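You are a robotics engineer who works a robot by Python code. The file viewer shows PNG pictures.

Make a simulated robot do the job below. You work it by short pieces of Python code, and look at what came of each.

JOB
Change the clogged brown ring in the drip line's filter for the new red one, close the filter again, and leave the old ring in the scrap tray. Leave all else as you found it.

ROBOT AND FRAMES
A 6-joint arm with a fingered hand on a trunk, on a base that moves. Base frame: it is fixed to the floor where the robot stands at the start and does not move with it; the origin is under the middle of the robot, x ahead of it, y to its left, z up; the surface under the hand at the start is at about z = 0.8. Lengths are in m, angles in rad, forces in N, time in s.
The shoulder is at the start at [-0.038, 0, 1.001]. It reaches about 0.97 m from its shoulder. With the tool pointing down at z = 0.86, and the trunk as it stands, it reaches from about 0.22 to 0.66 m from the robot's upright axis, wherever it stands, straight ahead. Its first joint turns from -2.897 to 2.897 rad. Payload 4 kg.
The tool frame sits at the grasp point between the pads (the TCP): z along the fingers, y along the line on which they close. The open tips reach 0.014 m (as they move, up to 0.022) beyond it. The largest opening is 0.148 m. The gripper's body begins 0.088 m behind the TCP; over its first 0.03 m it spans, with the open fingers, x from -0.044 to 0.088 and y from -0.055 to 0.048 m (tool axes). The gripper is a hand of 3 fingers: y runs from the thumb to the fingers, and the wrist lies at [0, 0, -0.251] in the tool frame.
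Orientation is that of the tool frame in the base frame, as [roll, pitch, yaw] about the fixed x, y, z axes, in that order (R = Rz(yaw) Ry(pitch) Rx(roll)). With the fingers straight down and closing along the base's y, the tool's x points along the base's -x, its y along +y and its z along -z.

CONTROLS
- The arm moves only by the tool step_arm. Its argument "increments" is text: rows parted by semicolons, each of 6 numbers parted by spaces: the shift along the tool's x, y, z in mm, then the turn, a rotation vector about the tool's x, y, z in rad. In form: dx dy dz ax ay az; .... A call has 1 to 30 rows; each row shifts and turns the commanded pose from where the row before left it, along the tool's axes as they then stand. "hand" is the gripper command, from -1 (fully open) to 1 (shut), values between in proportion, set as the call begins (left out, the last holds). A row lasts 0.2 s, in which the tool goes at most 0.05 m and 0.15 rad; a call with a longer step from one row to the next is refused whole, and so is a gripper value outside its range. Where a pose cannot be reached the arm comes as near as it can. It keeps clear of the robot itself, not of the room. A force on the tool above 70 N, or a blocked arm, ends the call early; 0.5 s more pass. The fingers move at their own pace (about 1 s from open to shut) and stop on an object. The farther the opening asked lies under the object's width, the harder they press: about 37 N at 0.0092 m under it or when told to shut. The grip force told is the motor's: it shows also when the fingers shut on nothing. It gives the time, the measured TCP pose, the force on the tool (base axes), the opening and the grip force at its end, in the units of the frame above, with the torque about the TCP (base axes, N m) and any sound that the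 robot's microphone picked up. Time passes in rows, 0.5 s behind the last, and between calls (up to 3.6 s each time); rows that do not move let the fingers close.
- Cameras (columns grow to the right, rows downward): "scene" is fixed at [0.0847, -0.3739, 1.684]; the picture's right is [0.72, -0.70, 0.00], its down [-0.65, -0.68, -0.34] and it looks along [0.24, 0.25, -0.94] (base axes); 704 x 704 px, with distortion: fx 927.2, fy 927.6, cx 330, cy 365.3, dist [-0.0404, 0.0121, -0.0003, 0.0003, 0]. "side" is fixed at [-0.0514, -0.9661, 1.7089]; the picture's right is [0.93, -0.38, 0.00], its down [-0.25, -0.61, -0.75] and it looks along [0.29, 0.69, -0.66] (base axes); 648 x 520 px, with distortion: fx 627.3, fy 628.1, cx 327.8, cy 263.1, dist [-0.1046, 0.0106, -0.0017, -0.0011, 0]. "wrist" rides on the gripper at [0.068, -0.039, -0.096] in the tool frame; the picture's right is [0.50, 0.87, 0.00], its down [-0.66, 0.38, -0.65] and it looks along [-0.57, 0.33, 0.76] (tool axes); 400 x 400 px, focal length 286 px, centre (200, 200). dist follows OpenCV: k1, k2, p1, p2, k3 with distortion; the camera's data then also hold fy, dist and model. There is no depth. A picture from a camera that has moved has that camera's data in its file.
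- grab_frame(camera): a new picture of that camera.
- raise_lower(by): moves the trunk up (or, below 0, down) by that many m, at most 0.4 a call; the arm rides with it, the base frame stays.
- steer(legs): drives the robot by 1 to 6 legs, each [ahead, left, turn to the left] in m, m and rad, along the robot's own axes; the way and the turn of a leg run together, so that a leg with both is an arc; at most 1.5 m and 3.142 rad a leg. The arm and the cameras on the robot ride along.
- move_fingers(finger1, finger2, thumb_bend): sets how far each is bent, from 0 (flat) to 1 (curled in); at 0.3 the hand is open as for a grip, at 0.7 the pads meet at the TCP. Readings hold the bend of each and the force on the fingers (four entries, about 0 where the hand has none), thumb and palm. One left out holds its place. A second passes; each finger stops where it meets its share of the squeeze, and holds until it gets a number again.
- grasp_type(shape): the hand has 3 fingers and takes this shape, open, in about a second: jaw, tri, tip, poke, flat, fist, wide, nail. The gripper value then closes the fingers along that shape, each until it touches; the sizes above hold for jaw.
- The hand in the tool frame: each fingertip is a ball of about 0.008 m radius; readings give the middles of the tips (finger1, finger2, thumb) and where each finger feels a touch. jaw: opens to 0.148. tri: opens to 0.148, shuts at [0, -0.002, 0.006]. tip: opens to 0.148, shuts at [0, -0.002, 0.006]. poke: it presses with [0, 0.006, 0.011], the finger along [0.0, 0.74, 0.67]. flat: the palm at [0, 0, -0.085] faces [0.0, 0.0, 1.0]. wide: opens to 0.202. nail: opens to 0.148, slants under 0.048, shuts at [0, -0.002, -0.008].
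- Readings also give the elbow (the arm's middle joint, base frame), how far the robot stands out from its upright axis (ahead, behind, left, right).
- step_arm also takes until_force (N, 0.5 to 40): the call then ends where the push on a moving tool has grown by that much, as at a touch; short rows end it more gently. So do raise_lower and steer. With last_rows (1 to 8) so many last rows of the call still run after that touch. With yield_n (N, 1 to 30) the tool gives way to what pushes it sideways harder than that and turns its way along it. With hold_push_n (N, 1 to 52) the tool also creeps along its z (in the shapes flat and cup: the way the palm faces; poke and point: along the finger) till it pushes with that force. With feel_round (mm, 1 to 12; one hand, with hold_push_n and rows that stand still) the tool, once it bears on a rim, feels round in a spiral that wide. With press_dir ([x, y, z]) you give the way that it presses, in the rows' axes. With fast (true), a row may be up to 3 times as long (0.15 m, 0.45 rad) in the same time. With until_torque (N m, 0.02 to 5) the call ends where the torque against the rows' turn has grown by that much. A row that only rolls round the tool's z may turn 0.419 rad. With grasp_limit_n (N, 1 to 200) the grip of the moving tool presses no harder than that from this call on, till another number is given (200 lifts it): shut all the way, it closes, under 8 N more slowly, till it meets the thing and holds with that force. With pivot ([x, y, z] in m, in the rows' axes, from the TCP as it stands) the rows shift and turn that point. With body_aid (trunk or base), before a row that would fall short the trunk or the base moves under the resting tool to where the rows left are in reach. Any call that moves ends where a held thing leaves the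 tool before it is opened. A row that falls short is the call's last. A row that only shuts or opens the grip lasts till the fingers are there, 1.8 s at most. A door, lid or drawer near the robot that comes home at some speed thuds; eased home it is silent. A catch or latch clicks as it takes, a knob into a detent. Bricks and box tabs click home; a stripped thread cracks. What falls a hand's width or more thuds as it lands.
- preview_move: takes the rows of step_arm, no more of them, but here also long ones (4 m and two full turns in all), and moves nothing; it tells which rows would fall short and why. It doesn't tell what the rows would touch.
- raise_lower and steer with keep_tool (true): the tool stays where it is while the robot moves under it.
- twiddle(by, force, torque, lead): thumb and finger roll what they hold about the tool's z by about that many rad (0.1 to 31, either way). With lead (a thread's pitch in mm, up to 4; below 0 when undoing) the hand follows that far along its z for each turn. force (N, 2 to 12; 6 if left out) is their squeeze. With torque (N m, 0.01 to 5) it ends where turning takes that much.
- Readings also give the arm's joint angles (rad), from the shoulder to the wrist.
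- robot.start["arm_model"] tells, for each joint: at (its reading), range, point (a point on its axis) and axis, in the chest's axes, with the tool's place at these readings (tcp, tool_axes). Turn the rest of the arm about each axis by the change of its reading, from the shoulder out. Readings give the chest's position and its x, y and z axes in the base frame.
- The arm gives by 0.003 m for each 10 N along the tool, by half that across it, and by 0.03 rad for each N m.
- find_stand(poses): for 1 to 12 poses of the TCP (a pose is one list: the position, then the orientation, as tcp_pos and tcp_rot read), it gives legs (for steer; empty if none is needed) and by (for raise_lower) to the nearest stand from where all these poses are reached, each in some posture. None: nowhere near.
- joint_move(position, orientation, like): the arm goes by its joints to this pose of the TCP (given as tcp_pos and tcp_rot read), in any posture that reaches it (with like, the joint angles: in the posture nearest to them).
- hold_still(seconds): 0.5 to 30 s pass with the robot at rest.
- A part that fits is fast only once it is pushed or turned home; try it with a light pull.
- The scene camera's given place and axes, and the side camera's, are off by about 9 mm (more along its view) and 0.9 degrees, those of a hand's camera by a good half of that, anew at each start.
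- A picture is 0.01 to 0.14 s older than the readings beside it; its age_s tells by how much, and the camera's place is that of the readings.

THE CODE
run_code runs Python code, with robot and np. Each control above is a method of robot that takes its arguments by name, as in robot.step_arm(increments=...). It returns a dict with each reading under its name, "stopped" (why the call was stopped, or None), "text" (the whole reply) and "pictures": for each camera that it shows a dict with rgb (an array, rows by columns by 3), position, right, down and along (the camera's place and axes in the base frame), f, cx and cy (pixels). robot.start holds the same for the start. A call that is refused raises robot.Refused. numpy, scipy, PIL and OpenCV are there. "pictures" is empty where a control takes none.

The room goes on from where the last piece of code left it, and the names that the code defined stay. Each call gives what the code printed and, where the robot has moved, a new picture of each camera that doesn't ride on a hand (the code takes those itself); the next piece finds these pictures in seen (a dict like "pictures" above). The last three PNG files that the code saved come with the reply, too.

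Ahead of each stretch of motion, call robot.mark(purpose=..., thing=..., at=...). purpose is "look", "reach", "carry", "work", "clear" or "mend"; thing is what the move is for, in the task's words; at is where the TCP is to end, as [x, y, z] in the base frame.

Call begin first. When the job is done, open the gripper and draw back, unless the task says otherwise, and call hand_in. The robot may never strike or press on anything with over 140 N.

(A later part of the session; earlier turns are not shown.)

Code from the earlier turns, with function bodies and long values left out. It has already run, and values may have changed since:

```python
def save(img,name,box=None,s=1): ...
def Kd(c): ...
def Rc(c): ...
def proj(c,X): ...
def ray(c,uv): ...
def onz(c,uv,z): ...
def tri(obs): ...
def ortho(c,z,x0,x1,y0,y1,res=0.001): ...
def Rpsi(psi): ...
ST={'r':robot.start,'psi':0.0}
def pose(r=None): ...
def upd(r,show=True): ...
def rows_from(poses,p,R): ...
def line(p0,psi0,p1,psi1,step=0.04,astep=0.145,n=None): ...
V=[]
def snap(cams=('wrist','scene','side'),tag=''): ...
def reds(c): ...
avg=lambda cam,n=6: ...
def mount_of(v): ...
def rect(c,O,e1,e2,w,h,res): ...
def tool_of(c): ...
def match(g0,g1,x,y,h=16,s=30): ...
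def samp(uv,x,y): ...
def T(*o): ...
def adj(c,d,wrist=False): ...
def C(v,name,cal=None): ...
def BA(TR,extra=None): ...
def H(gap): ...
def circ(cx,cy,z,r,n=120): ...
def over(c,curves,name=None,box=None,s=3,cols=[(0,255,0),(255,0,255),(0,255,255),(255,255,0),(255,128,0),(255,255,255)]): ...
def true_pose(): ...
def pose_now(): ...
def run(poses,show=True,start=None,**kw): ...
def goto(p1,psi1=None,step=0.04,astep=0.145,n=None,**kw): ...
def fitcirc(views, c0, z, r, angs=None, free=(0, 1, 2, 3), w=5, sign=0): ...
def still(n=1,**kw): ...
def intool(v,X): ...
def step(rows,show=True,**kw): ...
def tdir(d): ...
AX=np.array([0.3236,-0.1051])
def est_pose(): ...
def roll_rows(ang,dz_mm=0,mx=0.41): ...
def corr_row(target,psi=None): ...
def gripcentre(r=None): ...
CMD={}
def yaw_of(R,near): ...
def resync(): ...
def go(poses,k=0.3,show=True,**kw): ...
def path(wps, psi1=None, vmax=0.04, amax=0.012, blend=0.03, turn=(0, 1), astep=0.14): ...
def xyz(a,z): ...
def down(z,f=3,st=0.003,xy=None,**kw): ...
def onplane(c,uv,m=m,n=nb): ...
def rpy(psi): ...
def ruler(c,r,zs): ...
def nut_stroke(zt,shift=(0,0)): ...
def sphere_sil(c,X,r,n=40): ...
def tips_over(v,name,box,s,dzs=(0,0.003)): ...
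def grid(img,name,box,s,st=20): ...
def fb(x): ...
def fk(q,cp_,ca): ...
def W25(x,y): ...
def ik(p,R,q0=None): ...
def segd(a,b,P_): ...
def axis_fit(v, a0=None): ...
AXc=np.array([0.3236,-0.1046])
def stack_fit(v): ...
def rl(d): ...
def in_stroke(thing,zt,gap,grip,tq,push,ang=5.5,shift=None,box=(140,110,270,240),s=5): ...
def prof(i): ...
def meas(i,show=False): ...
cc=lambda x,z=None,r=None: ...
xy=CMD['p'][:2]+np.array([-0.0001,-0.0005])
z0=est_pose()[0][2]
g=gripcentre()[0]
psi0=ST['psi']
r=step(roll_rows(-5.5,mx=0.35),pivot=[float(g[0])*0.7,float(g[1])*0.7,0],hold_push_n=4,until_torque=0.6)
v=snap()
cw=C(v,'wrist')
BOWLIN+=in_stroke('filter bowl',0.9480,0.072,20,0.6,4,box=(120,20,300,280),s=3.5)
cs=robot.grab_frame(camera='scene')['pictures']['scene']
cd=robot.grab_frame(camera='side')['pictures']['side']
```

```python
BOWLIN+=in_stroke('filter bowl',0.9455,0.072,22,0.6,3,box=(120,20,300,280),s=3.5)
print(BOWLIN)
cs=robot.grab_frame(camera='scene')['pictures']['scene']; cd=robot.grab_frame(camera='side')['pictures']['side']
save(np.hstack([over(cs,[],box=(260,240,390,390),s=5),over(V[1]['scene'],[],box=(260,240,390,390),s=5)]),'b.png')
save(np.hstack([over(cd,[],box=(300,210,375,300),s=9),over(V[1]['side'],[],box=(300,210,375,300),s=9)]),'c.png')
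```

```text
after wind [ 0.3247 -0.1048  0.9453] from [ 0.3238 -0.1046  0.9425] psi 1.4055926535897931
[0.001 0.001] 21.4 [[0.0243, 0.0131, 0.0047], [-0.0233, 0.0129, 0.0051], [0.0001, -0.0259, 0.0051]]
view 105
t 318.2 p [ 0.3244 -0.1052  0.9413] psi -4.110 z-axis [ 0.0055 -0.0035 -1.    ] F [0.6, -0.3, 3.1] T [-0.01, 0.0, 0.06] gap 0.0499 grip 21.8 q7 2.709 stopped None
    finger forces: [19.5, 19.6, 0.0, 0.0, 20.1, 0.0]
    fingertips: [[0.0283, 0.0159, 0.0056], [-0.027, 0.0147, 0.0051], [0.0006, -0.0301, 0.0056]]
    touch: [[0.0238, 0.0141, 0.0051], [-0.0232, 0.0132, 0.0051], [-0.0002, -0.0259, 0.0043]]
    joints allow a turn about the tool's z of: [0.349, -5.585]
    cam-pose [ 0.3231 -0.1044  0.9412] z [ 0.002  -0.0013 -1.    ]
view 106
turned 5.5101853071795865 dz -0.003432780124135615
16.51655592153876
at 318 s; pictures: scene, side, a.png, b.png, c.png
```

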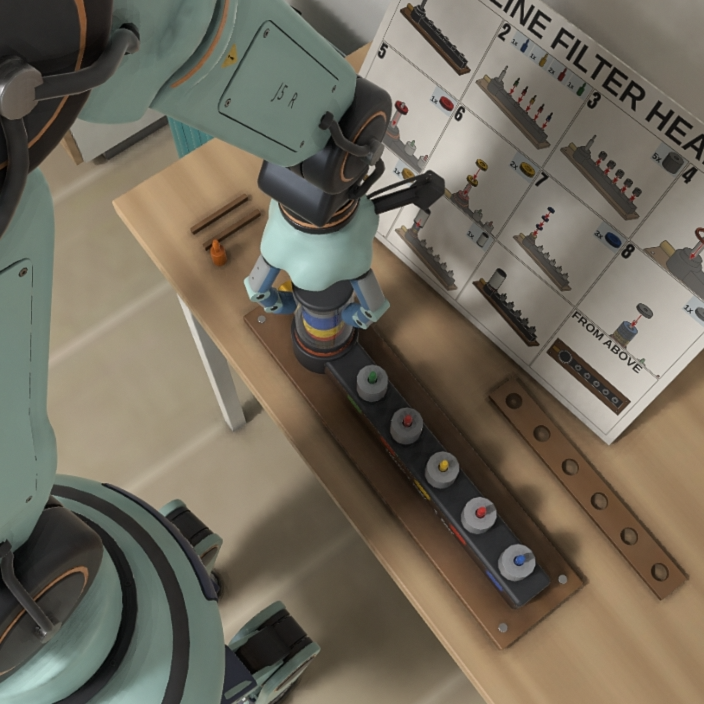

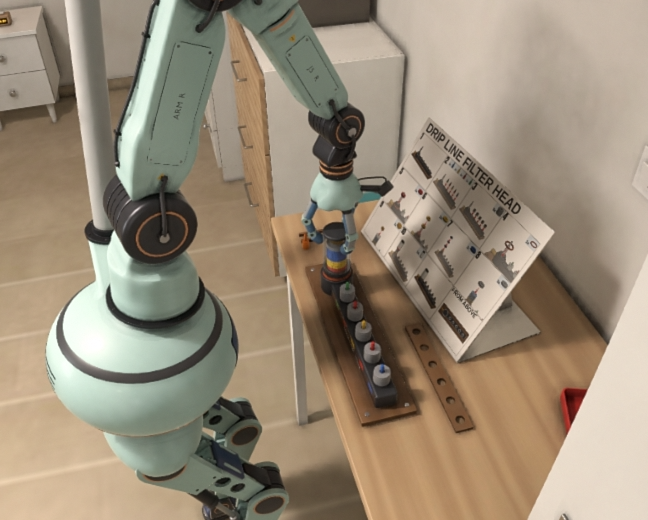

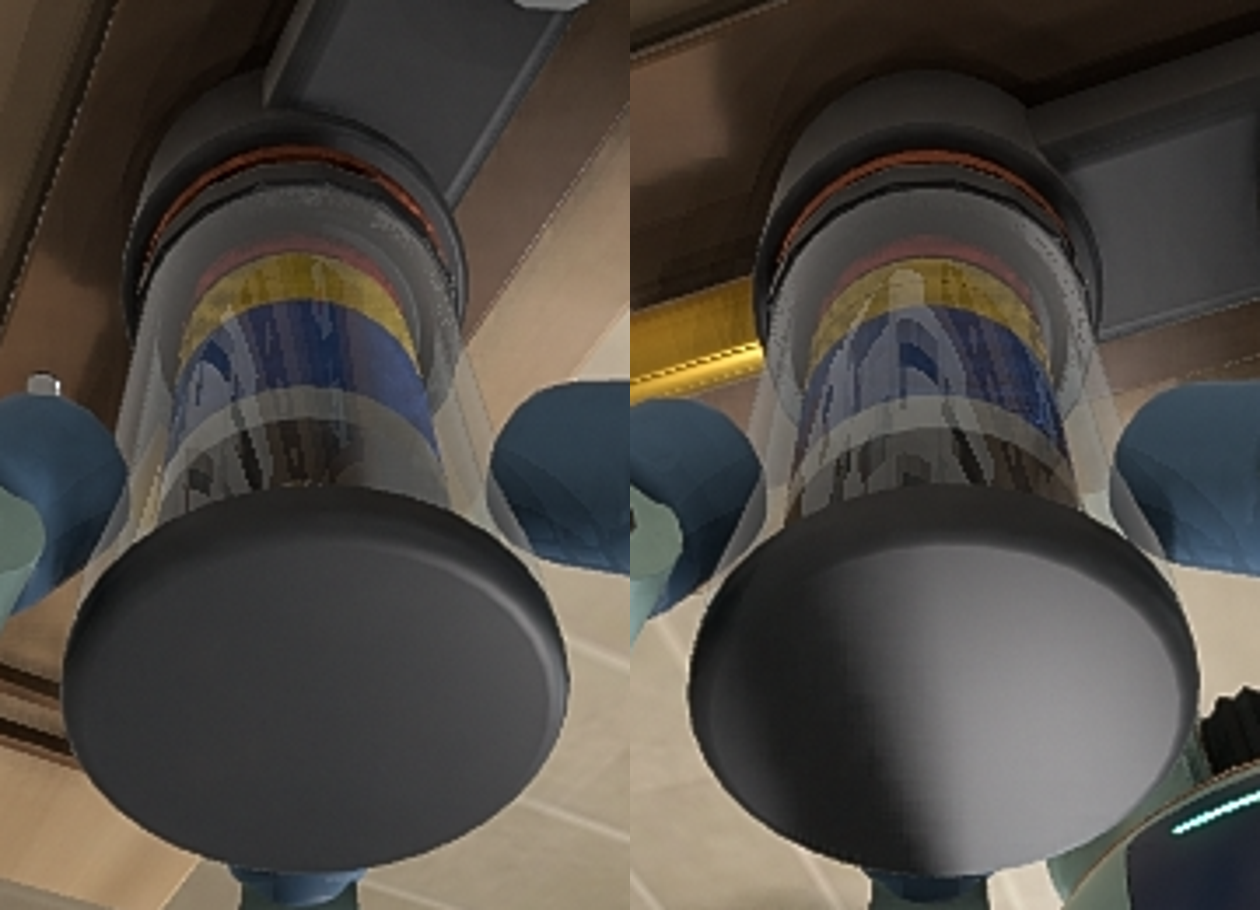

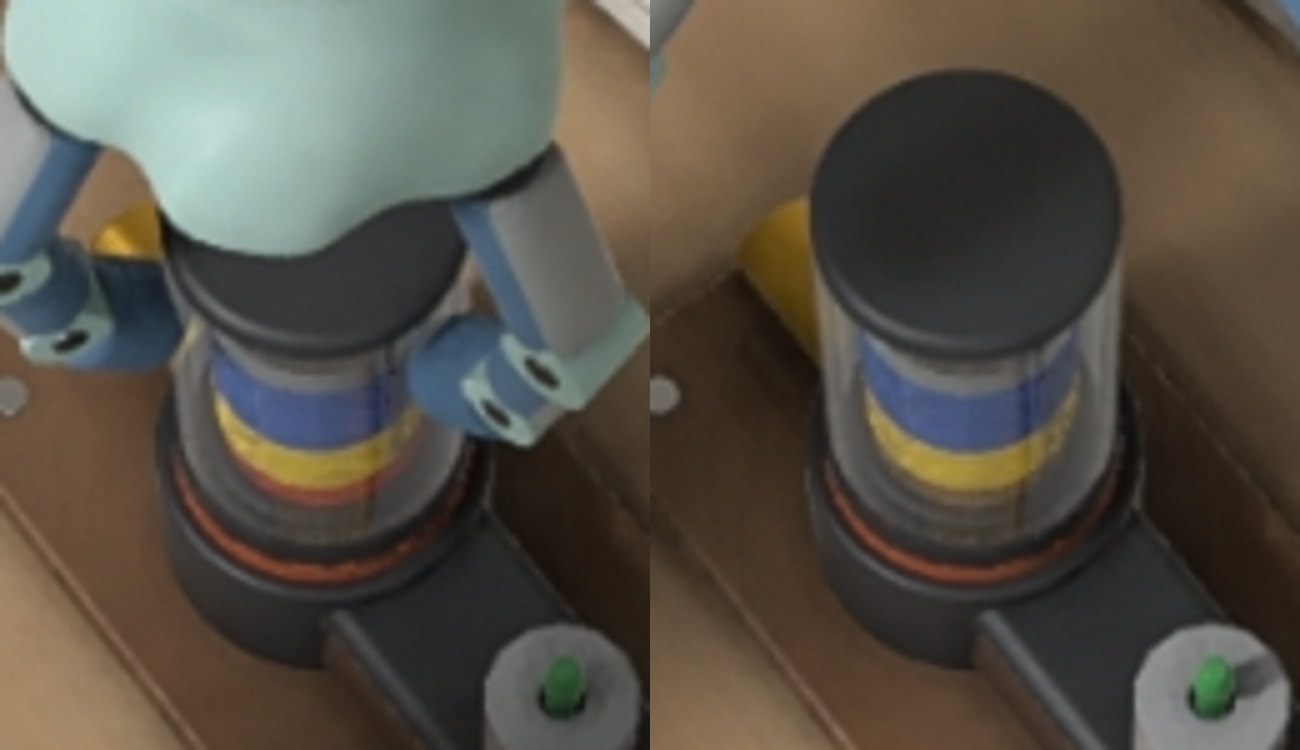

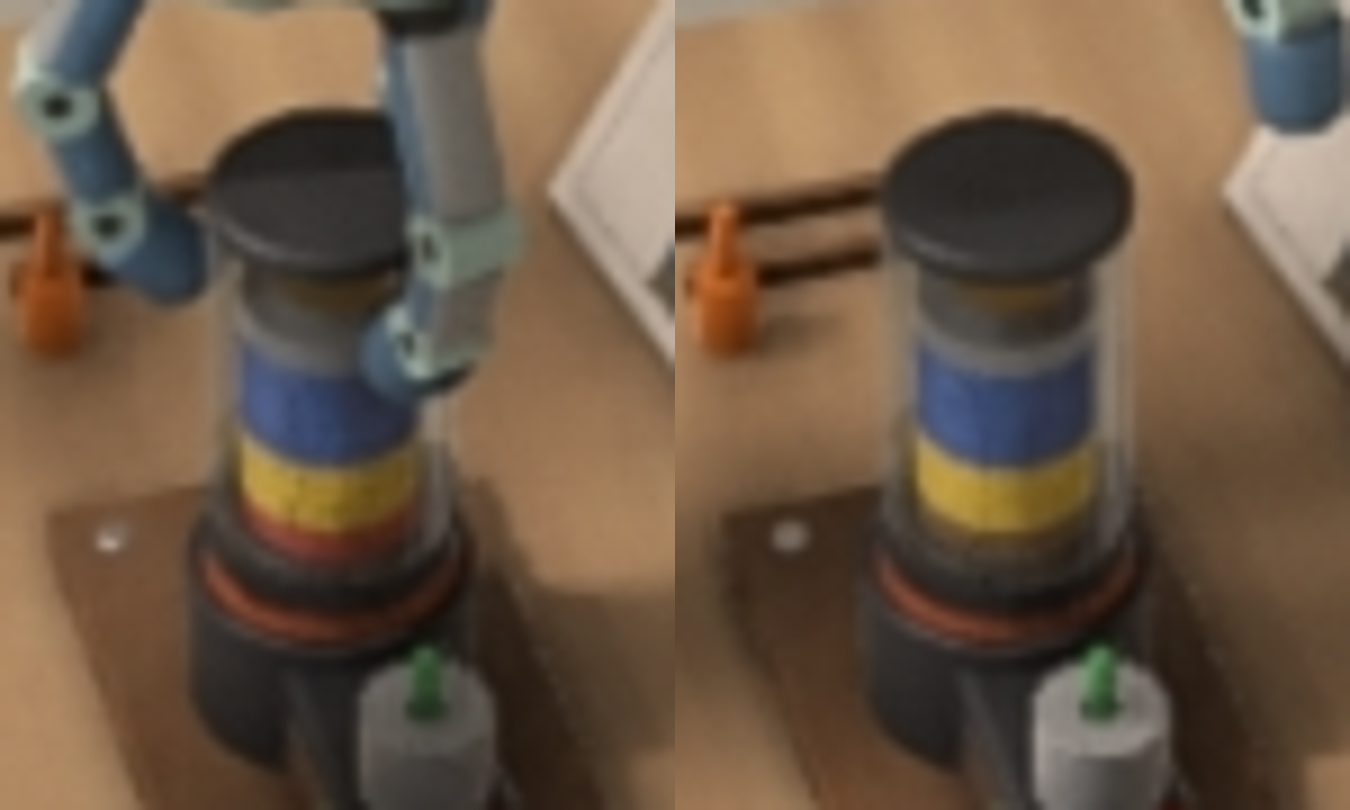

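```python
zt=0.9432
p=est_pose()[0]; sh=(AXc-p[:2])*1000*0.6; d=tdir([sh[0],sh[1],0])
robot.mark(purpose='reach',thing='filter bowl',at=xyz(AX,zt))
step([[0]*6,[d[0],d[1],0,0,0,0]]+roll_rows(0.4-ST['psi'],dz_mm=(zt-p[2])*1000),hand=H(0.072),show=False)
print('after wind',est_pose()[0],'from',p,'psi',ST['psi'])
robot.mark(purpose='work',thing='filter bowl',at=xyz(AX,zt-0.001))
step([[0]*6],hand=1,grasp_limit_n=26,show=False); g=gripcentre()[0]; print(g,ST['r']['grasp_force'],ST['r'].get('touch'),ST['r']['wrist_torque'])
v=snap(('wrist',)); psi0=ST['psi']
r=step(roll_rows(-4.5,dz_mm=-2.1,mx=0.2),pivot=[float(g[0])*0.7,float(g[1])*0.7,0],until_torque=0.7)
print(r['text']); print('turned',psi0-ST['psi']); BOWLIN+=psi0-ST['psi']; print(BOWLIN)
v=snap(); cs=v['scene']; cd=v['side']
save(np.hstack([over(V[-2]['wrist'],[],box=(120,20,300,280),s=3.3),over(v['wrist'],[],box=(120,20,300,280),s=3.3),over(V[5]['wrist'],[],box=(120,20,300,280),s=3.3)]),'a.png')
save(np.hstack([over(cs,[],box=(260,240,390,390),s=5),over(V[1]['scene'],[],box=(260,240,390,390),s=5)]),'b.png')
save(np.hstack([over(cd,[],box=(300,210,375,300),s=9),over(V[1]['side'],[],box=(300,210,375,300),s=9)]),'c.png')
```

```text
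after wind [ 0.3223 -0.1044  0.942 ] from [ 0.3238 -0.1048  0.9413] psi 0.41059265358979335
[-0.0004 -0.0002] 26.0 [[0.0228, 0.0141, 0.0057], [-0.0229, 0.0128, 0.005], [0.0011, -0.0273, 0.0065]] [-0.01, -0.03, 0.07]
view 107
t 327.4 p [ 0.3233 -0.1059  0.94  ] psi -2.721 z-axis [-0.0003 -0.0019 -1.    ] F [2.8, -1.6, -0.2] T [0.02, 0.02, 0.83] gap 0.0481 grip 26.3 q7 1.318 stopped stopped in row 17: the torque grew by the amount asked; the commanded pose is now the measured one
    finger forces: [26.9, 31.3, 0.0, 0.0, 24.9, 0.0]
    fingertips: [[0.0295, 0.0082, 0.005], [-0.0222, 0.0229, 0.0051], [-0.0002, -0.0314, 0.0045]]
    touch: [[0.0261, 0.008, 0.0051], [-0.0199, 0.0193, 0.005], [-0.0001, -0.0255, 0.0051]]
    joints allow a turn about the tool's z of: [1.571, -4.363]
    stopped in row 17: the torque grew by the amount asked; the commanded pose is now the measured one
    cam-pose [ 0.3224 -0.1046  0.9395] z [-0.0013 -0.0021 -1.    ]
time_s: 327.4
tcp_pos: [0.3233, -0.1059, 0.94]
tcp_rot: [3.14, 0.001, 0.421]
wrist_force: [2.8, -1.6, -0.2]
wrist_torque: [0.02, 0.02, 0.83]
finger_gap: 0.0481
grasp_force: 26.3
shape: jaw
bend: [0.58, 0.58, 0.57]
finger forces: [26.9, 31.3, 0.0, 0.0, 24.9, 0.0]
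fingertips: [[0.0295, 0.0082, 0.005], [-0.0222, 0.0229, 0.0051], [-0.0002, -0.0314, 0.0045]]
touch: [[0.0261, 0.008, 0.0051], [-0.0199, 0.0193, 0.005], [-0.0001, -0.0255, 0.0051]]
joint angles: [-0.133, 0.154, 0.0, 2.37, -0.04, 0.49, 1.318]
elbow: [0.1281, -0.1371, 1.4782]
joints allow a turn about the tool's z of: [1.571, -4.363]
trunk travel left (down, up): [-0.277, 0.039]
robot x, y, heading: [0.0113, -0.1468, 0.001]
stands out: [0.382, 0.276, 0.346, 0.26]
chest position: [-0.0396, -0.1484, 1.1337]
chest axes: [[0.9915, 0.0017, -0.1298], [-0.0017, 1.0, 0.0002], [0.1298, 0.0, 0.9915]]
stopped in row 17: the torque grew by the amount asked; the commanded pose is now the measured one
turned 3.1291853071795863
19.645741228718347
view 108
at 327 s; pictures: scene, side, a.png, b.png, c.png
```

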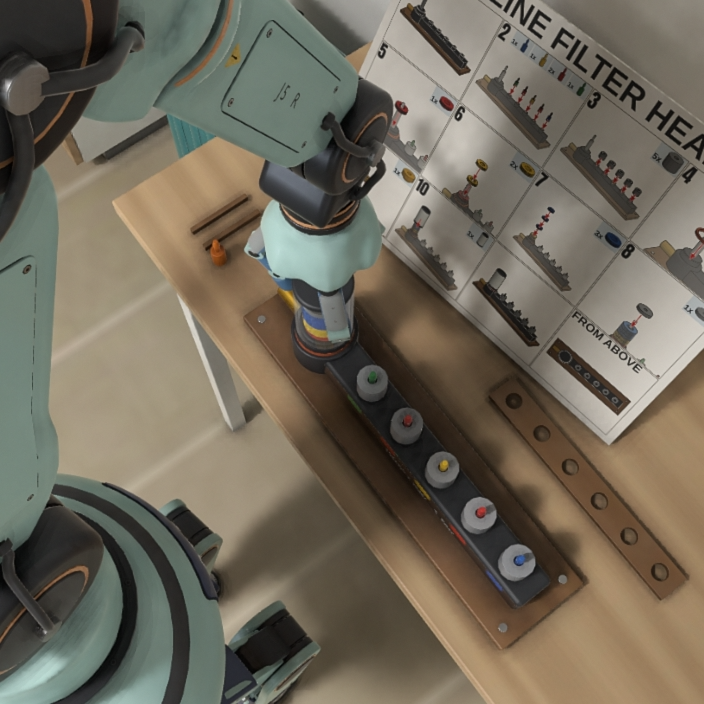

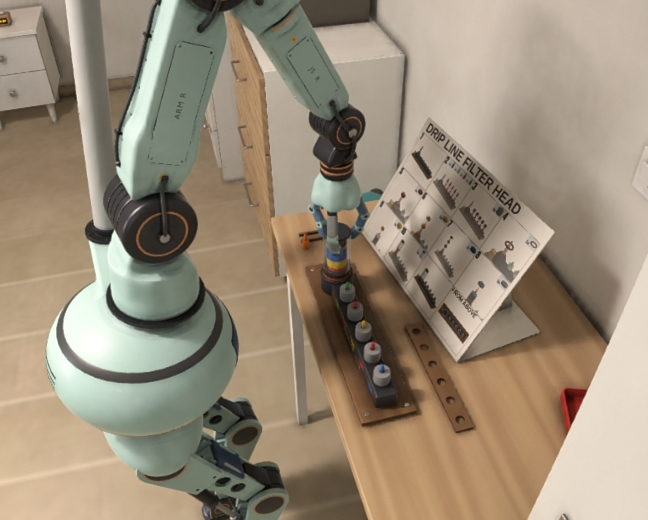

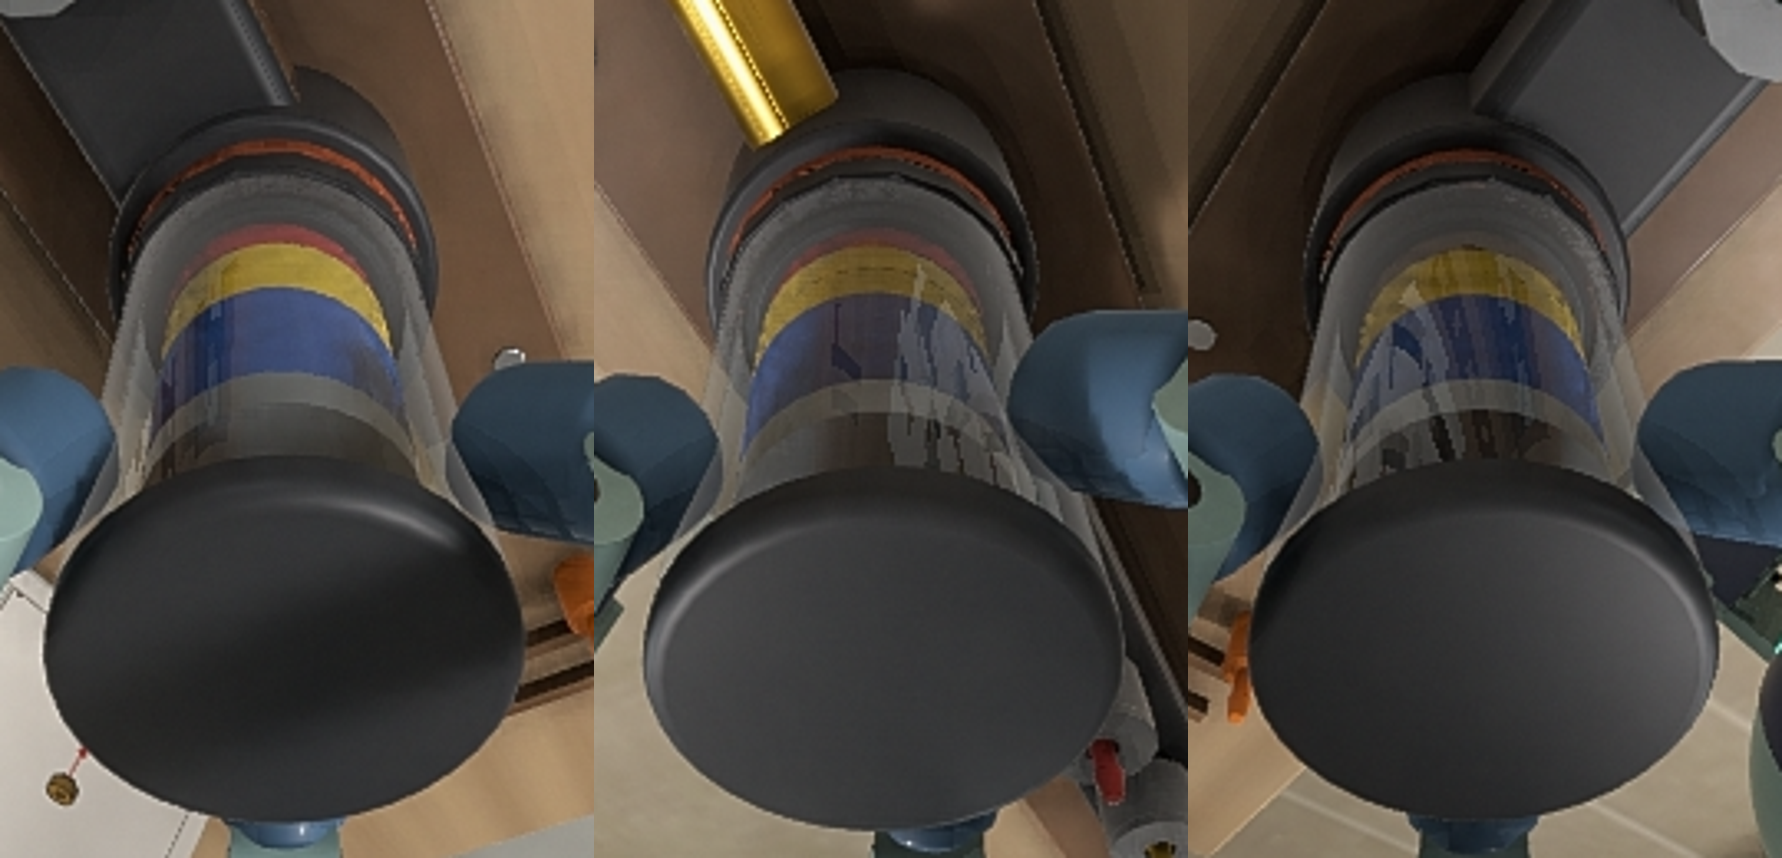

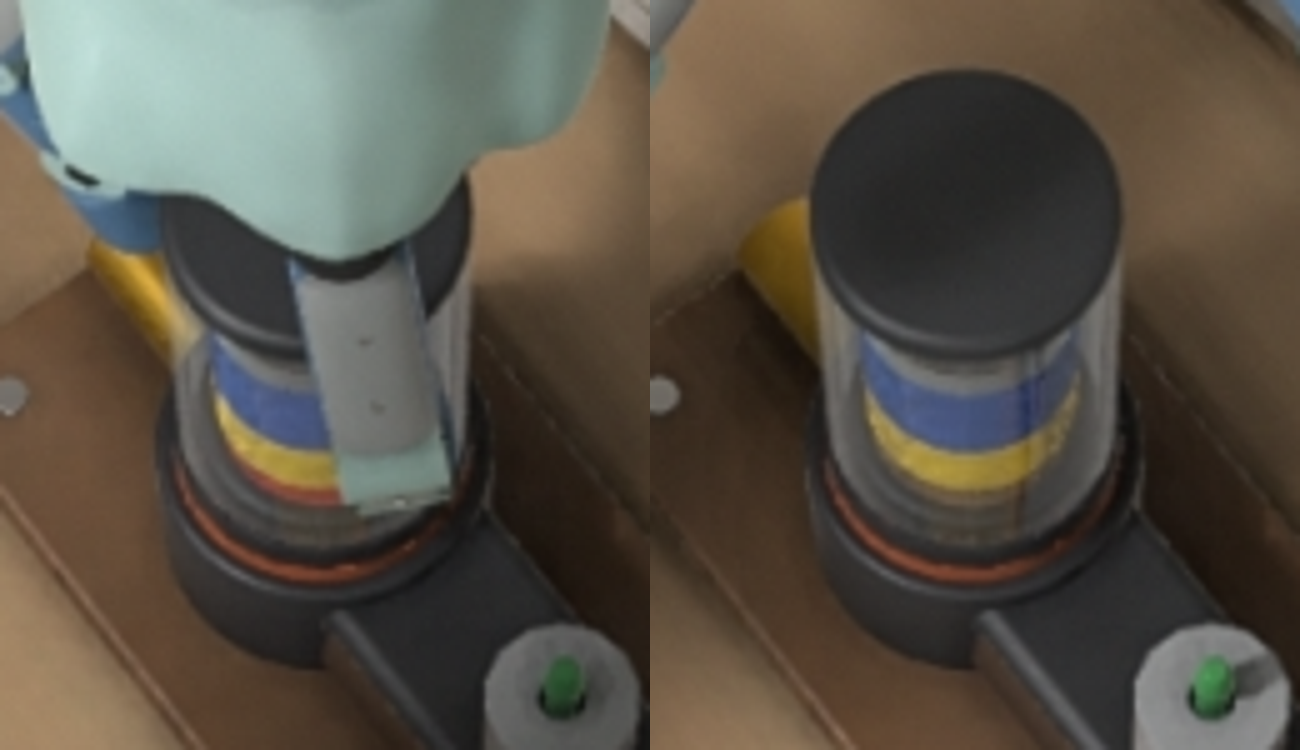

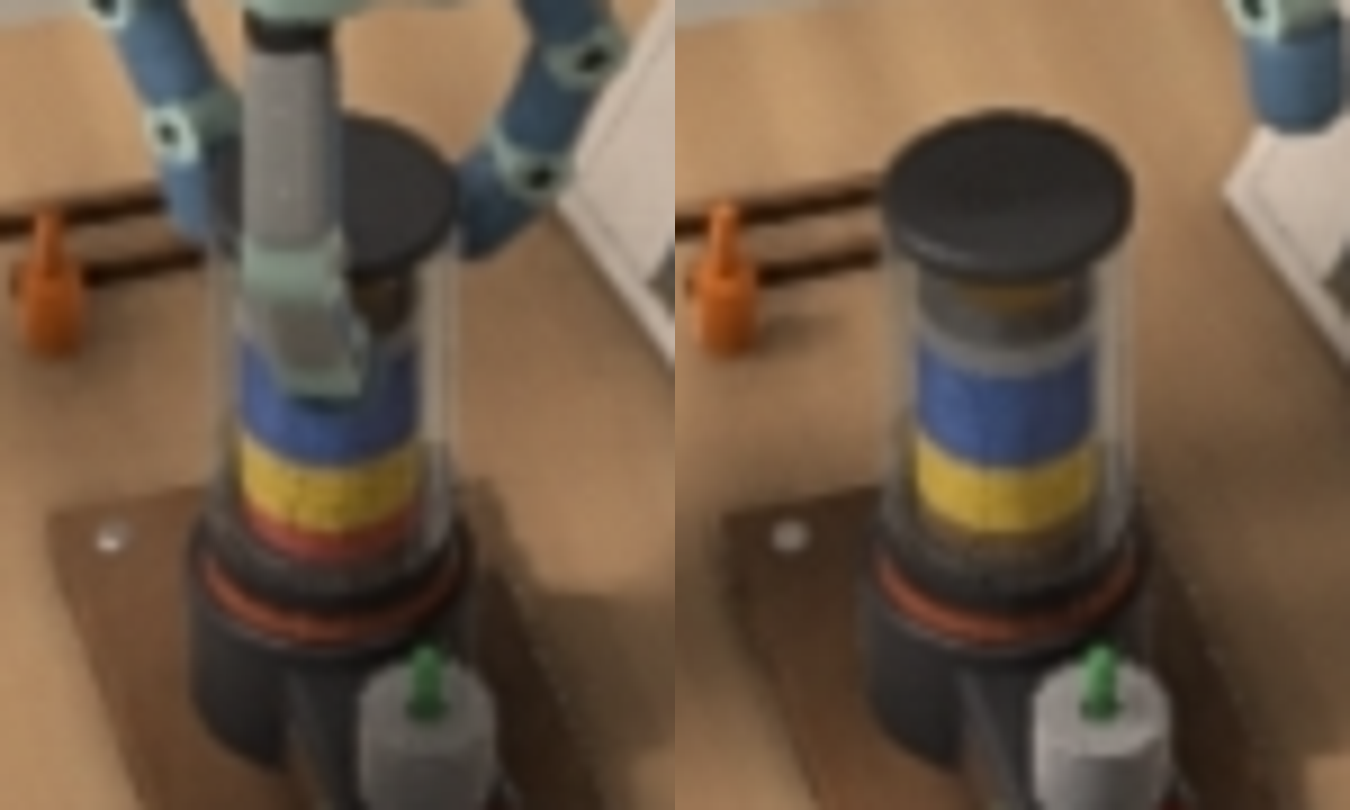

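```python
p=est_pose()[0]
robot.mark(purpose='work',thing='filter bowl',at=xyz(p[:2],p[2]+0.002))
r=step([[0,0,-1,0,0,0]]*5,until_force=6)
print(est_pose()[0]-p)
v=snap()
save(np.hstack([over(V[-2]['wrist'],[],box=(120,20,300,280),s=3.3),over(v['wrist'],[],box=(120,20,300,280),s=3.3)]),'a.png')
```

```text
t 329.2 p [ 0.3253 -0.1034  0.9406] psi -2.680 z-axis [ 0.0012 -0.0046 -1.    ] F [3.6, 0.5, 0.1] T [-0.06, 0.04, 1.05] gap 0.0476 grip 25.8 q7 1.286 stopped stopped in row 5: the force on the tool changed by as much as was asked; the commanded pose now lies on the row's line, as far along as the tool got
    finger forces: [24.9, 32.9, 0.0, 0.1, 22.7, 0.0]
    fingertips: [[0.0277, 0.0136, 0.0047], [-0.0255, 0.0236, 0.0042], [-0.0004, -0.0303, 0.0053]]
    touch: [[0.0239, 0.0107, 0.0052], [-0.0224, 0.0192, 0.0048], [0.0, -0.0245, 0.005]]
    joints allow a turn about the tool's z of: [1.571, -4.189]
    stopped in row 5: the force on the tool changed by as much as was asked; the commanded pose now lies on the row's line, as far along as the tool got
    cam-pose [ 0.3241 -0.1033  0.9413] z [-0.0015 -0.0031 -1.    ]
[0.0018 0.0019 0.0012]
view 109
at 329 s; pictures: scene, side, a.png
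```

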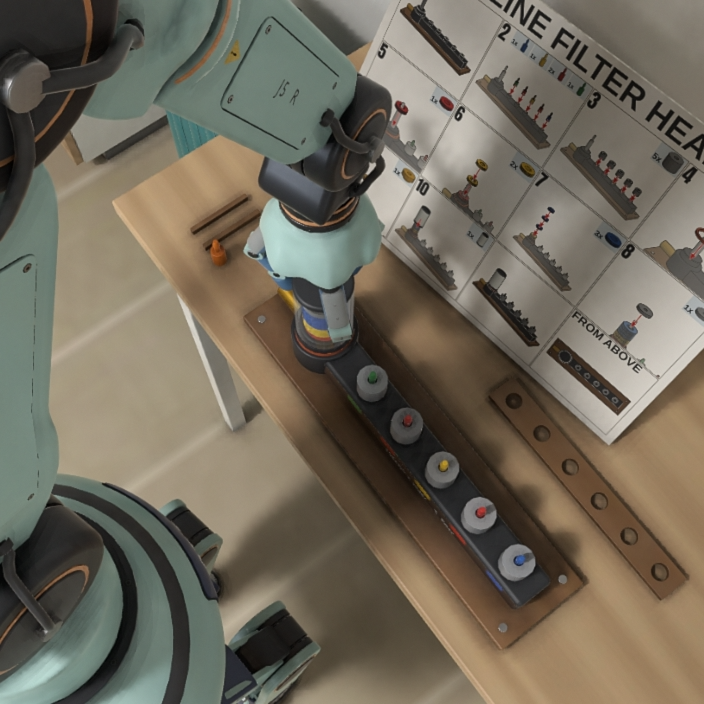

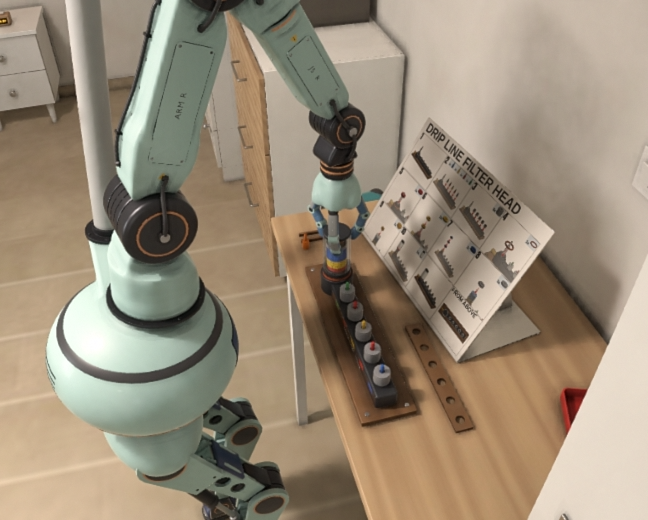

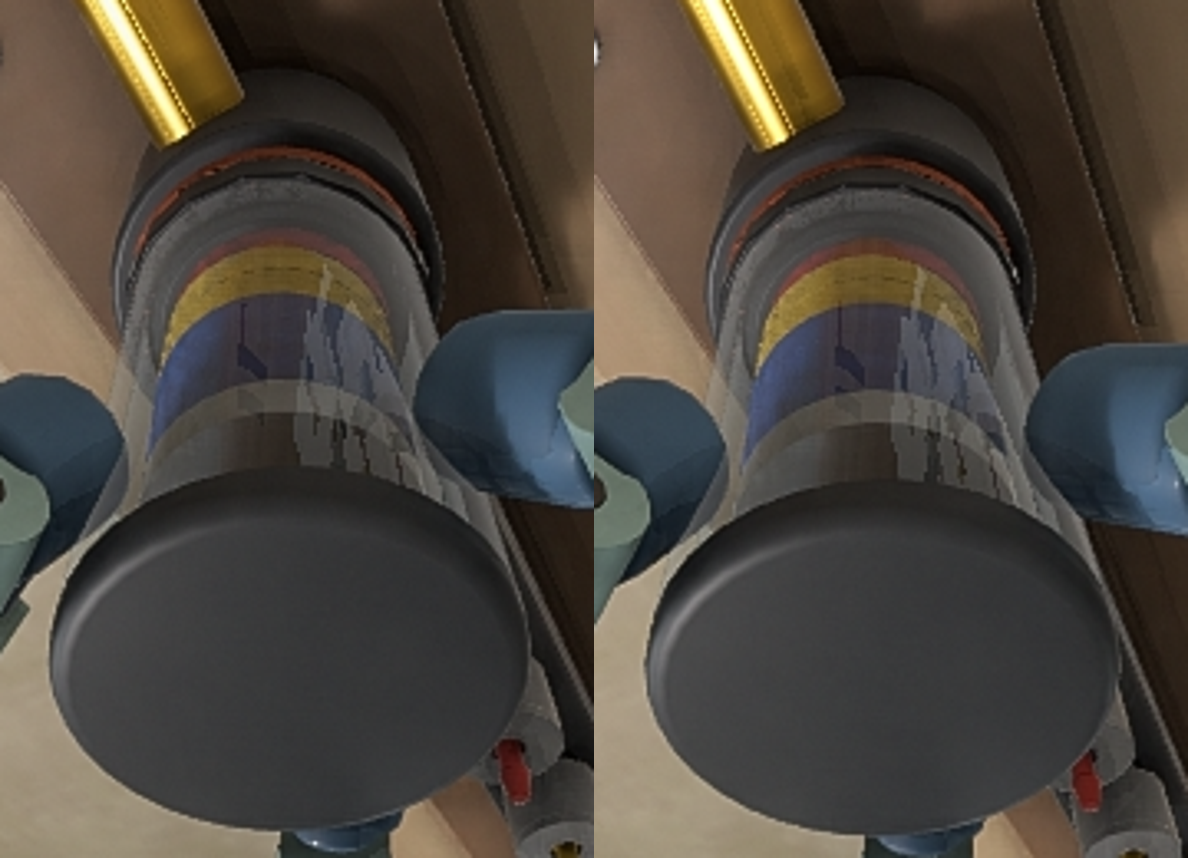

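```python
resync(); p0=CMD['p'].copy()
end=xyz((0.295,-0.105),1.09)
robot.mark(purpose='clear',thing='filter bowl',at=list(end))
go([(p0,CMD['R'])],hand=H(0.09),show=False)
resync(); print(CMD['p'])
P=path([xyz(CMD['p'][:2],1.02),end],psi1=-1.6,vmax=0.025,amax=0.008,blend=0.03,turn=(0.25,1))
print(len(P))
r=go(P,hand=H(0.12))
v=snap()
save(v['wrist'],'a.png',s=2.5)
save(np.hstack([over(v['side'],[],box=(260,100,648,460),s=2.3),over(V[1]['side'],[],box=(260,100,648,460),s=2.3)]),'b.png')
save(np.hstack([over(v['scene'],[],s=1.3),over(V[1]['scene'],[],s=1.3)]),'c.png')
```

```text
[ 0.3252 -0.1023  0.9392]
10
t 333.7 p [ 0.2925 -0.1068  1.0914] psi -1.600 z-axis [ 0.0026 -0.0001 -1.    ] F [-0.8, 0.4, 0.5] T [-0.01, 0.01, 0.0] gap 0.1186 grip 0.0 q7 0.188 stopped None
    finger forces: [0.0, 0.0, 0.0, 0.1, 0.1, 0.0]
    fingertips: [[0.0595, 0.0345, 0.0058], [-0.0586, 0.0343, 0.0063], [0.0002, -0.0681, 0.0057]]
    joints allow a turn about the tool's z of: [2.793, -3.142]
    est [ 0.2923 -0.1063  1.0913] z [ 0.0046 -0.0006 -1.    ] aim [ 0.295 -0.105  1.09 ]
view 110
at 334 s; pictures: scene, side, a.png, b.png, c.png
```

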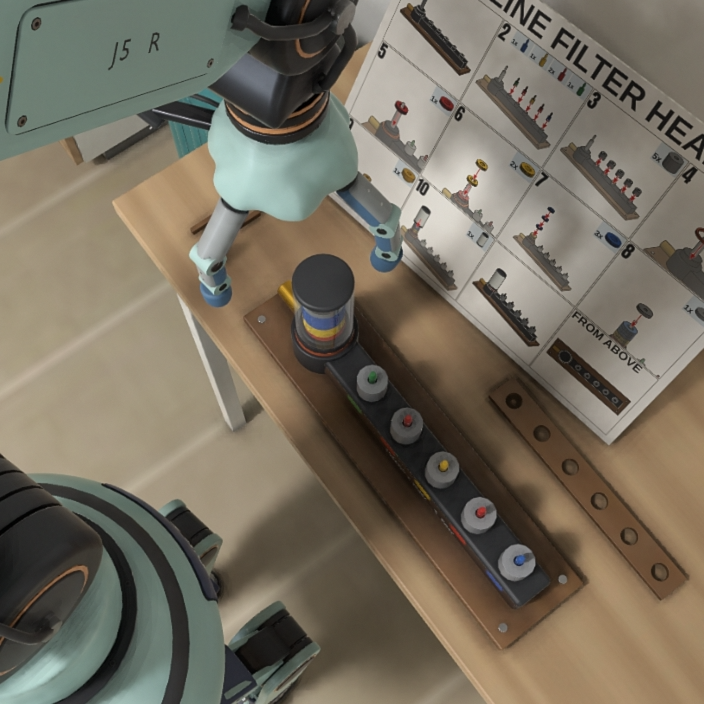

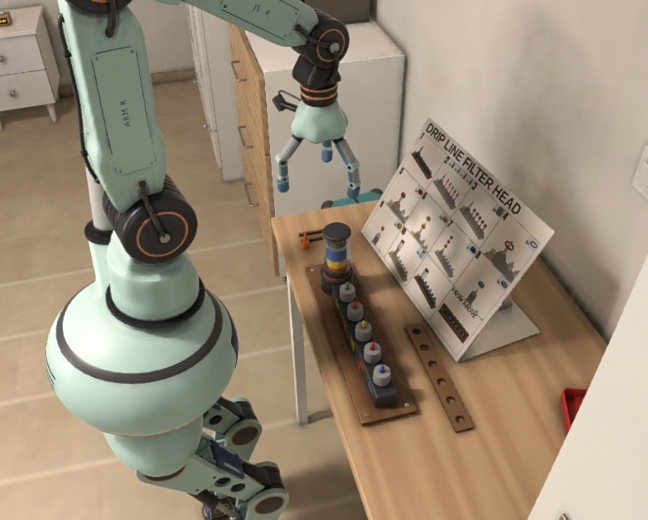

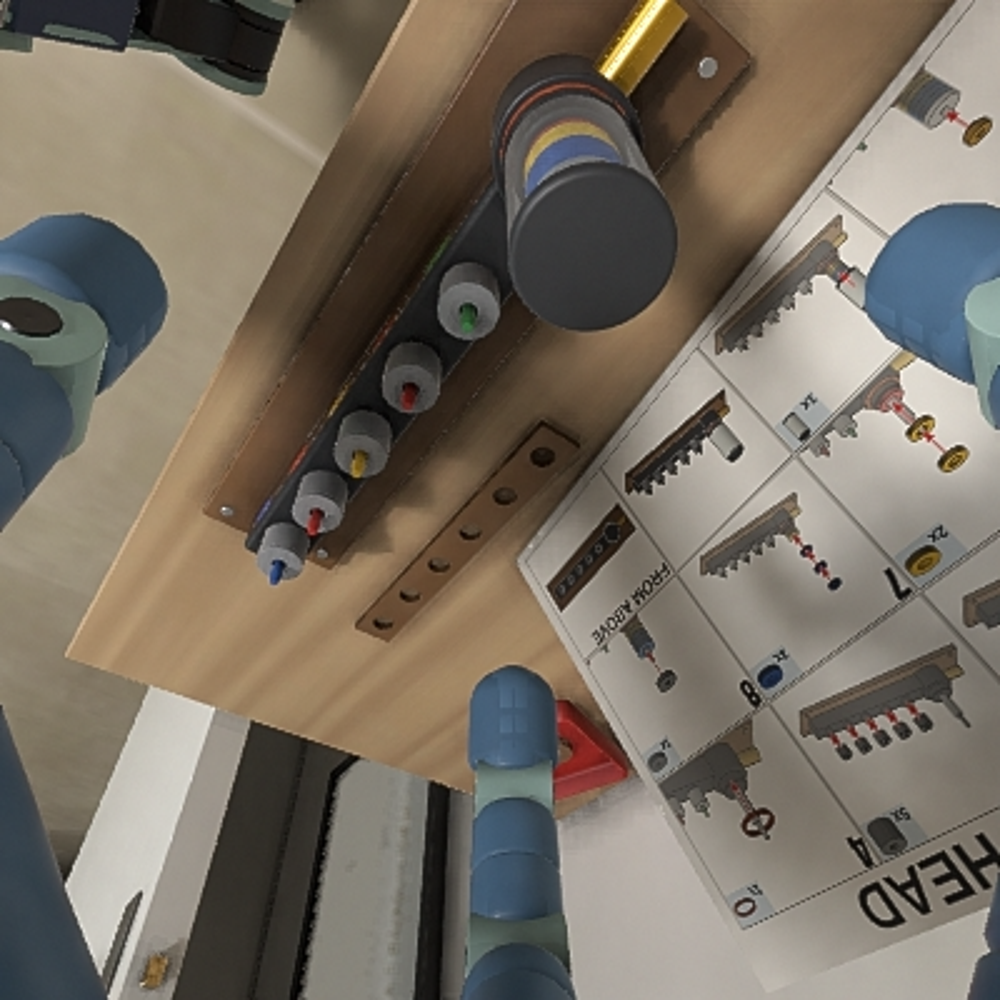

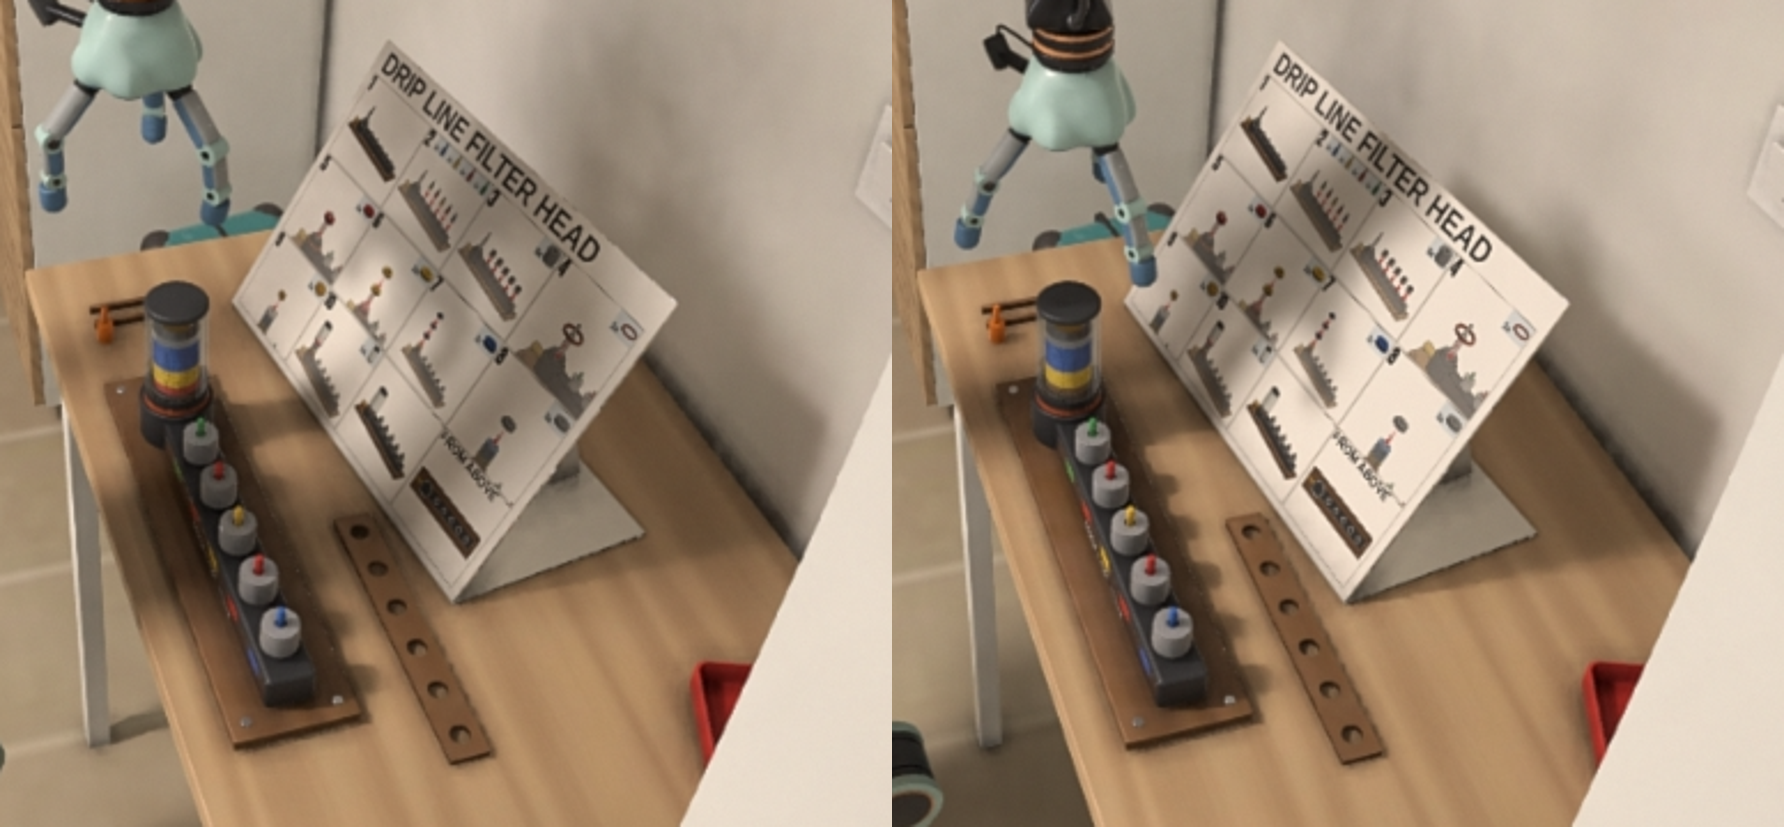

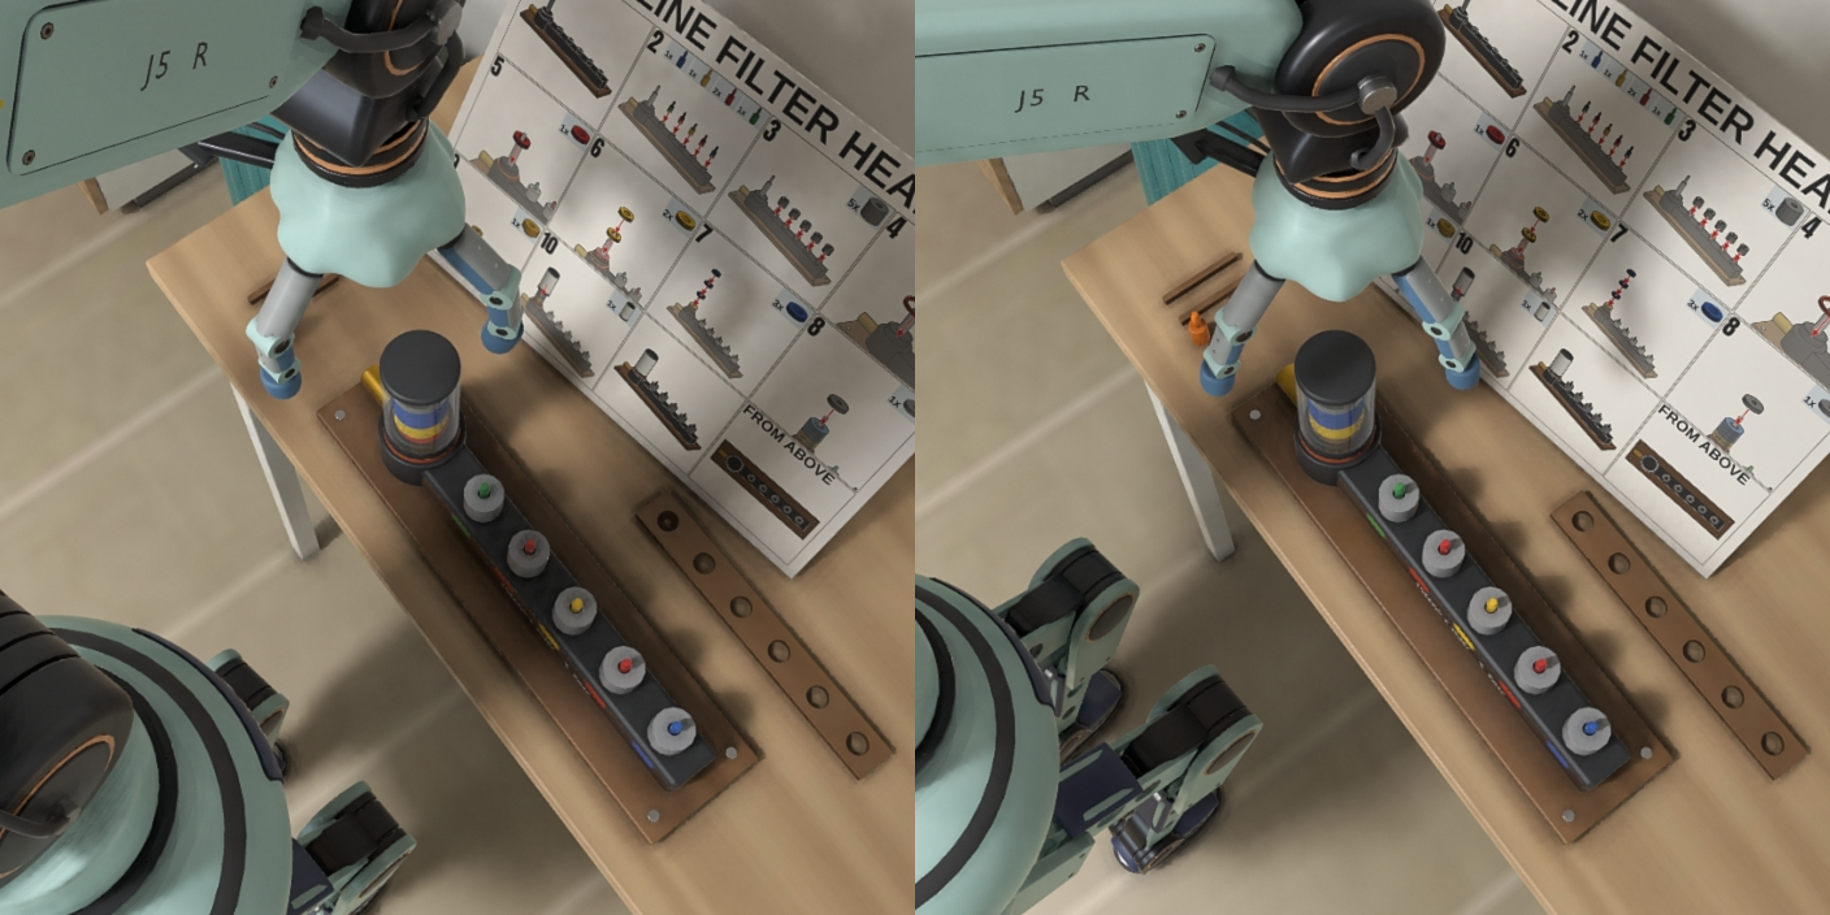

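```python
v=V[-1]
save(np.hstack([over(v['side'],[],box=(300,210,375,300),s=9),over(V[1]['side'],[],box=(300,210,375,300),s=9)]),'a.png')
save(v['wrist'],'b.png',box=(200,265,265,330),s=12)
for vv in (V[1],v):
    c=C(vv,'side'); print(fitcirc([c],AXc,0.955,0.0276,angs=np.linspace(-1.3,1.3,40),free=(2,),w=3), fitcirc([c],AXc,0.951,0.0276,angs=np.pi+np.linspace(-1.0,1.0,40),free=(2,),w=3))
```

```text
(array([ 0.3236, -0.1046,  0.9556,  0.0276]), np.float64(0.17), 40) (array([ 0.3236, -0.1046,  0.9516,  0.0276]), np.float64(0.43), 40)
(array([ 0.3236, -0.1046,  0.9556,  0.0276]), np.float64(0.19), 40) (array([ 0.3236, -0.1046,  0.9559,  0.0276]), np.float64(0.77), 38)
at 334 s; pictures: a.png, b.png
```

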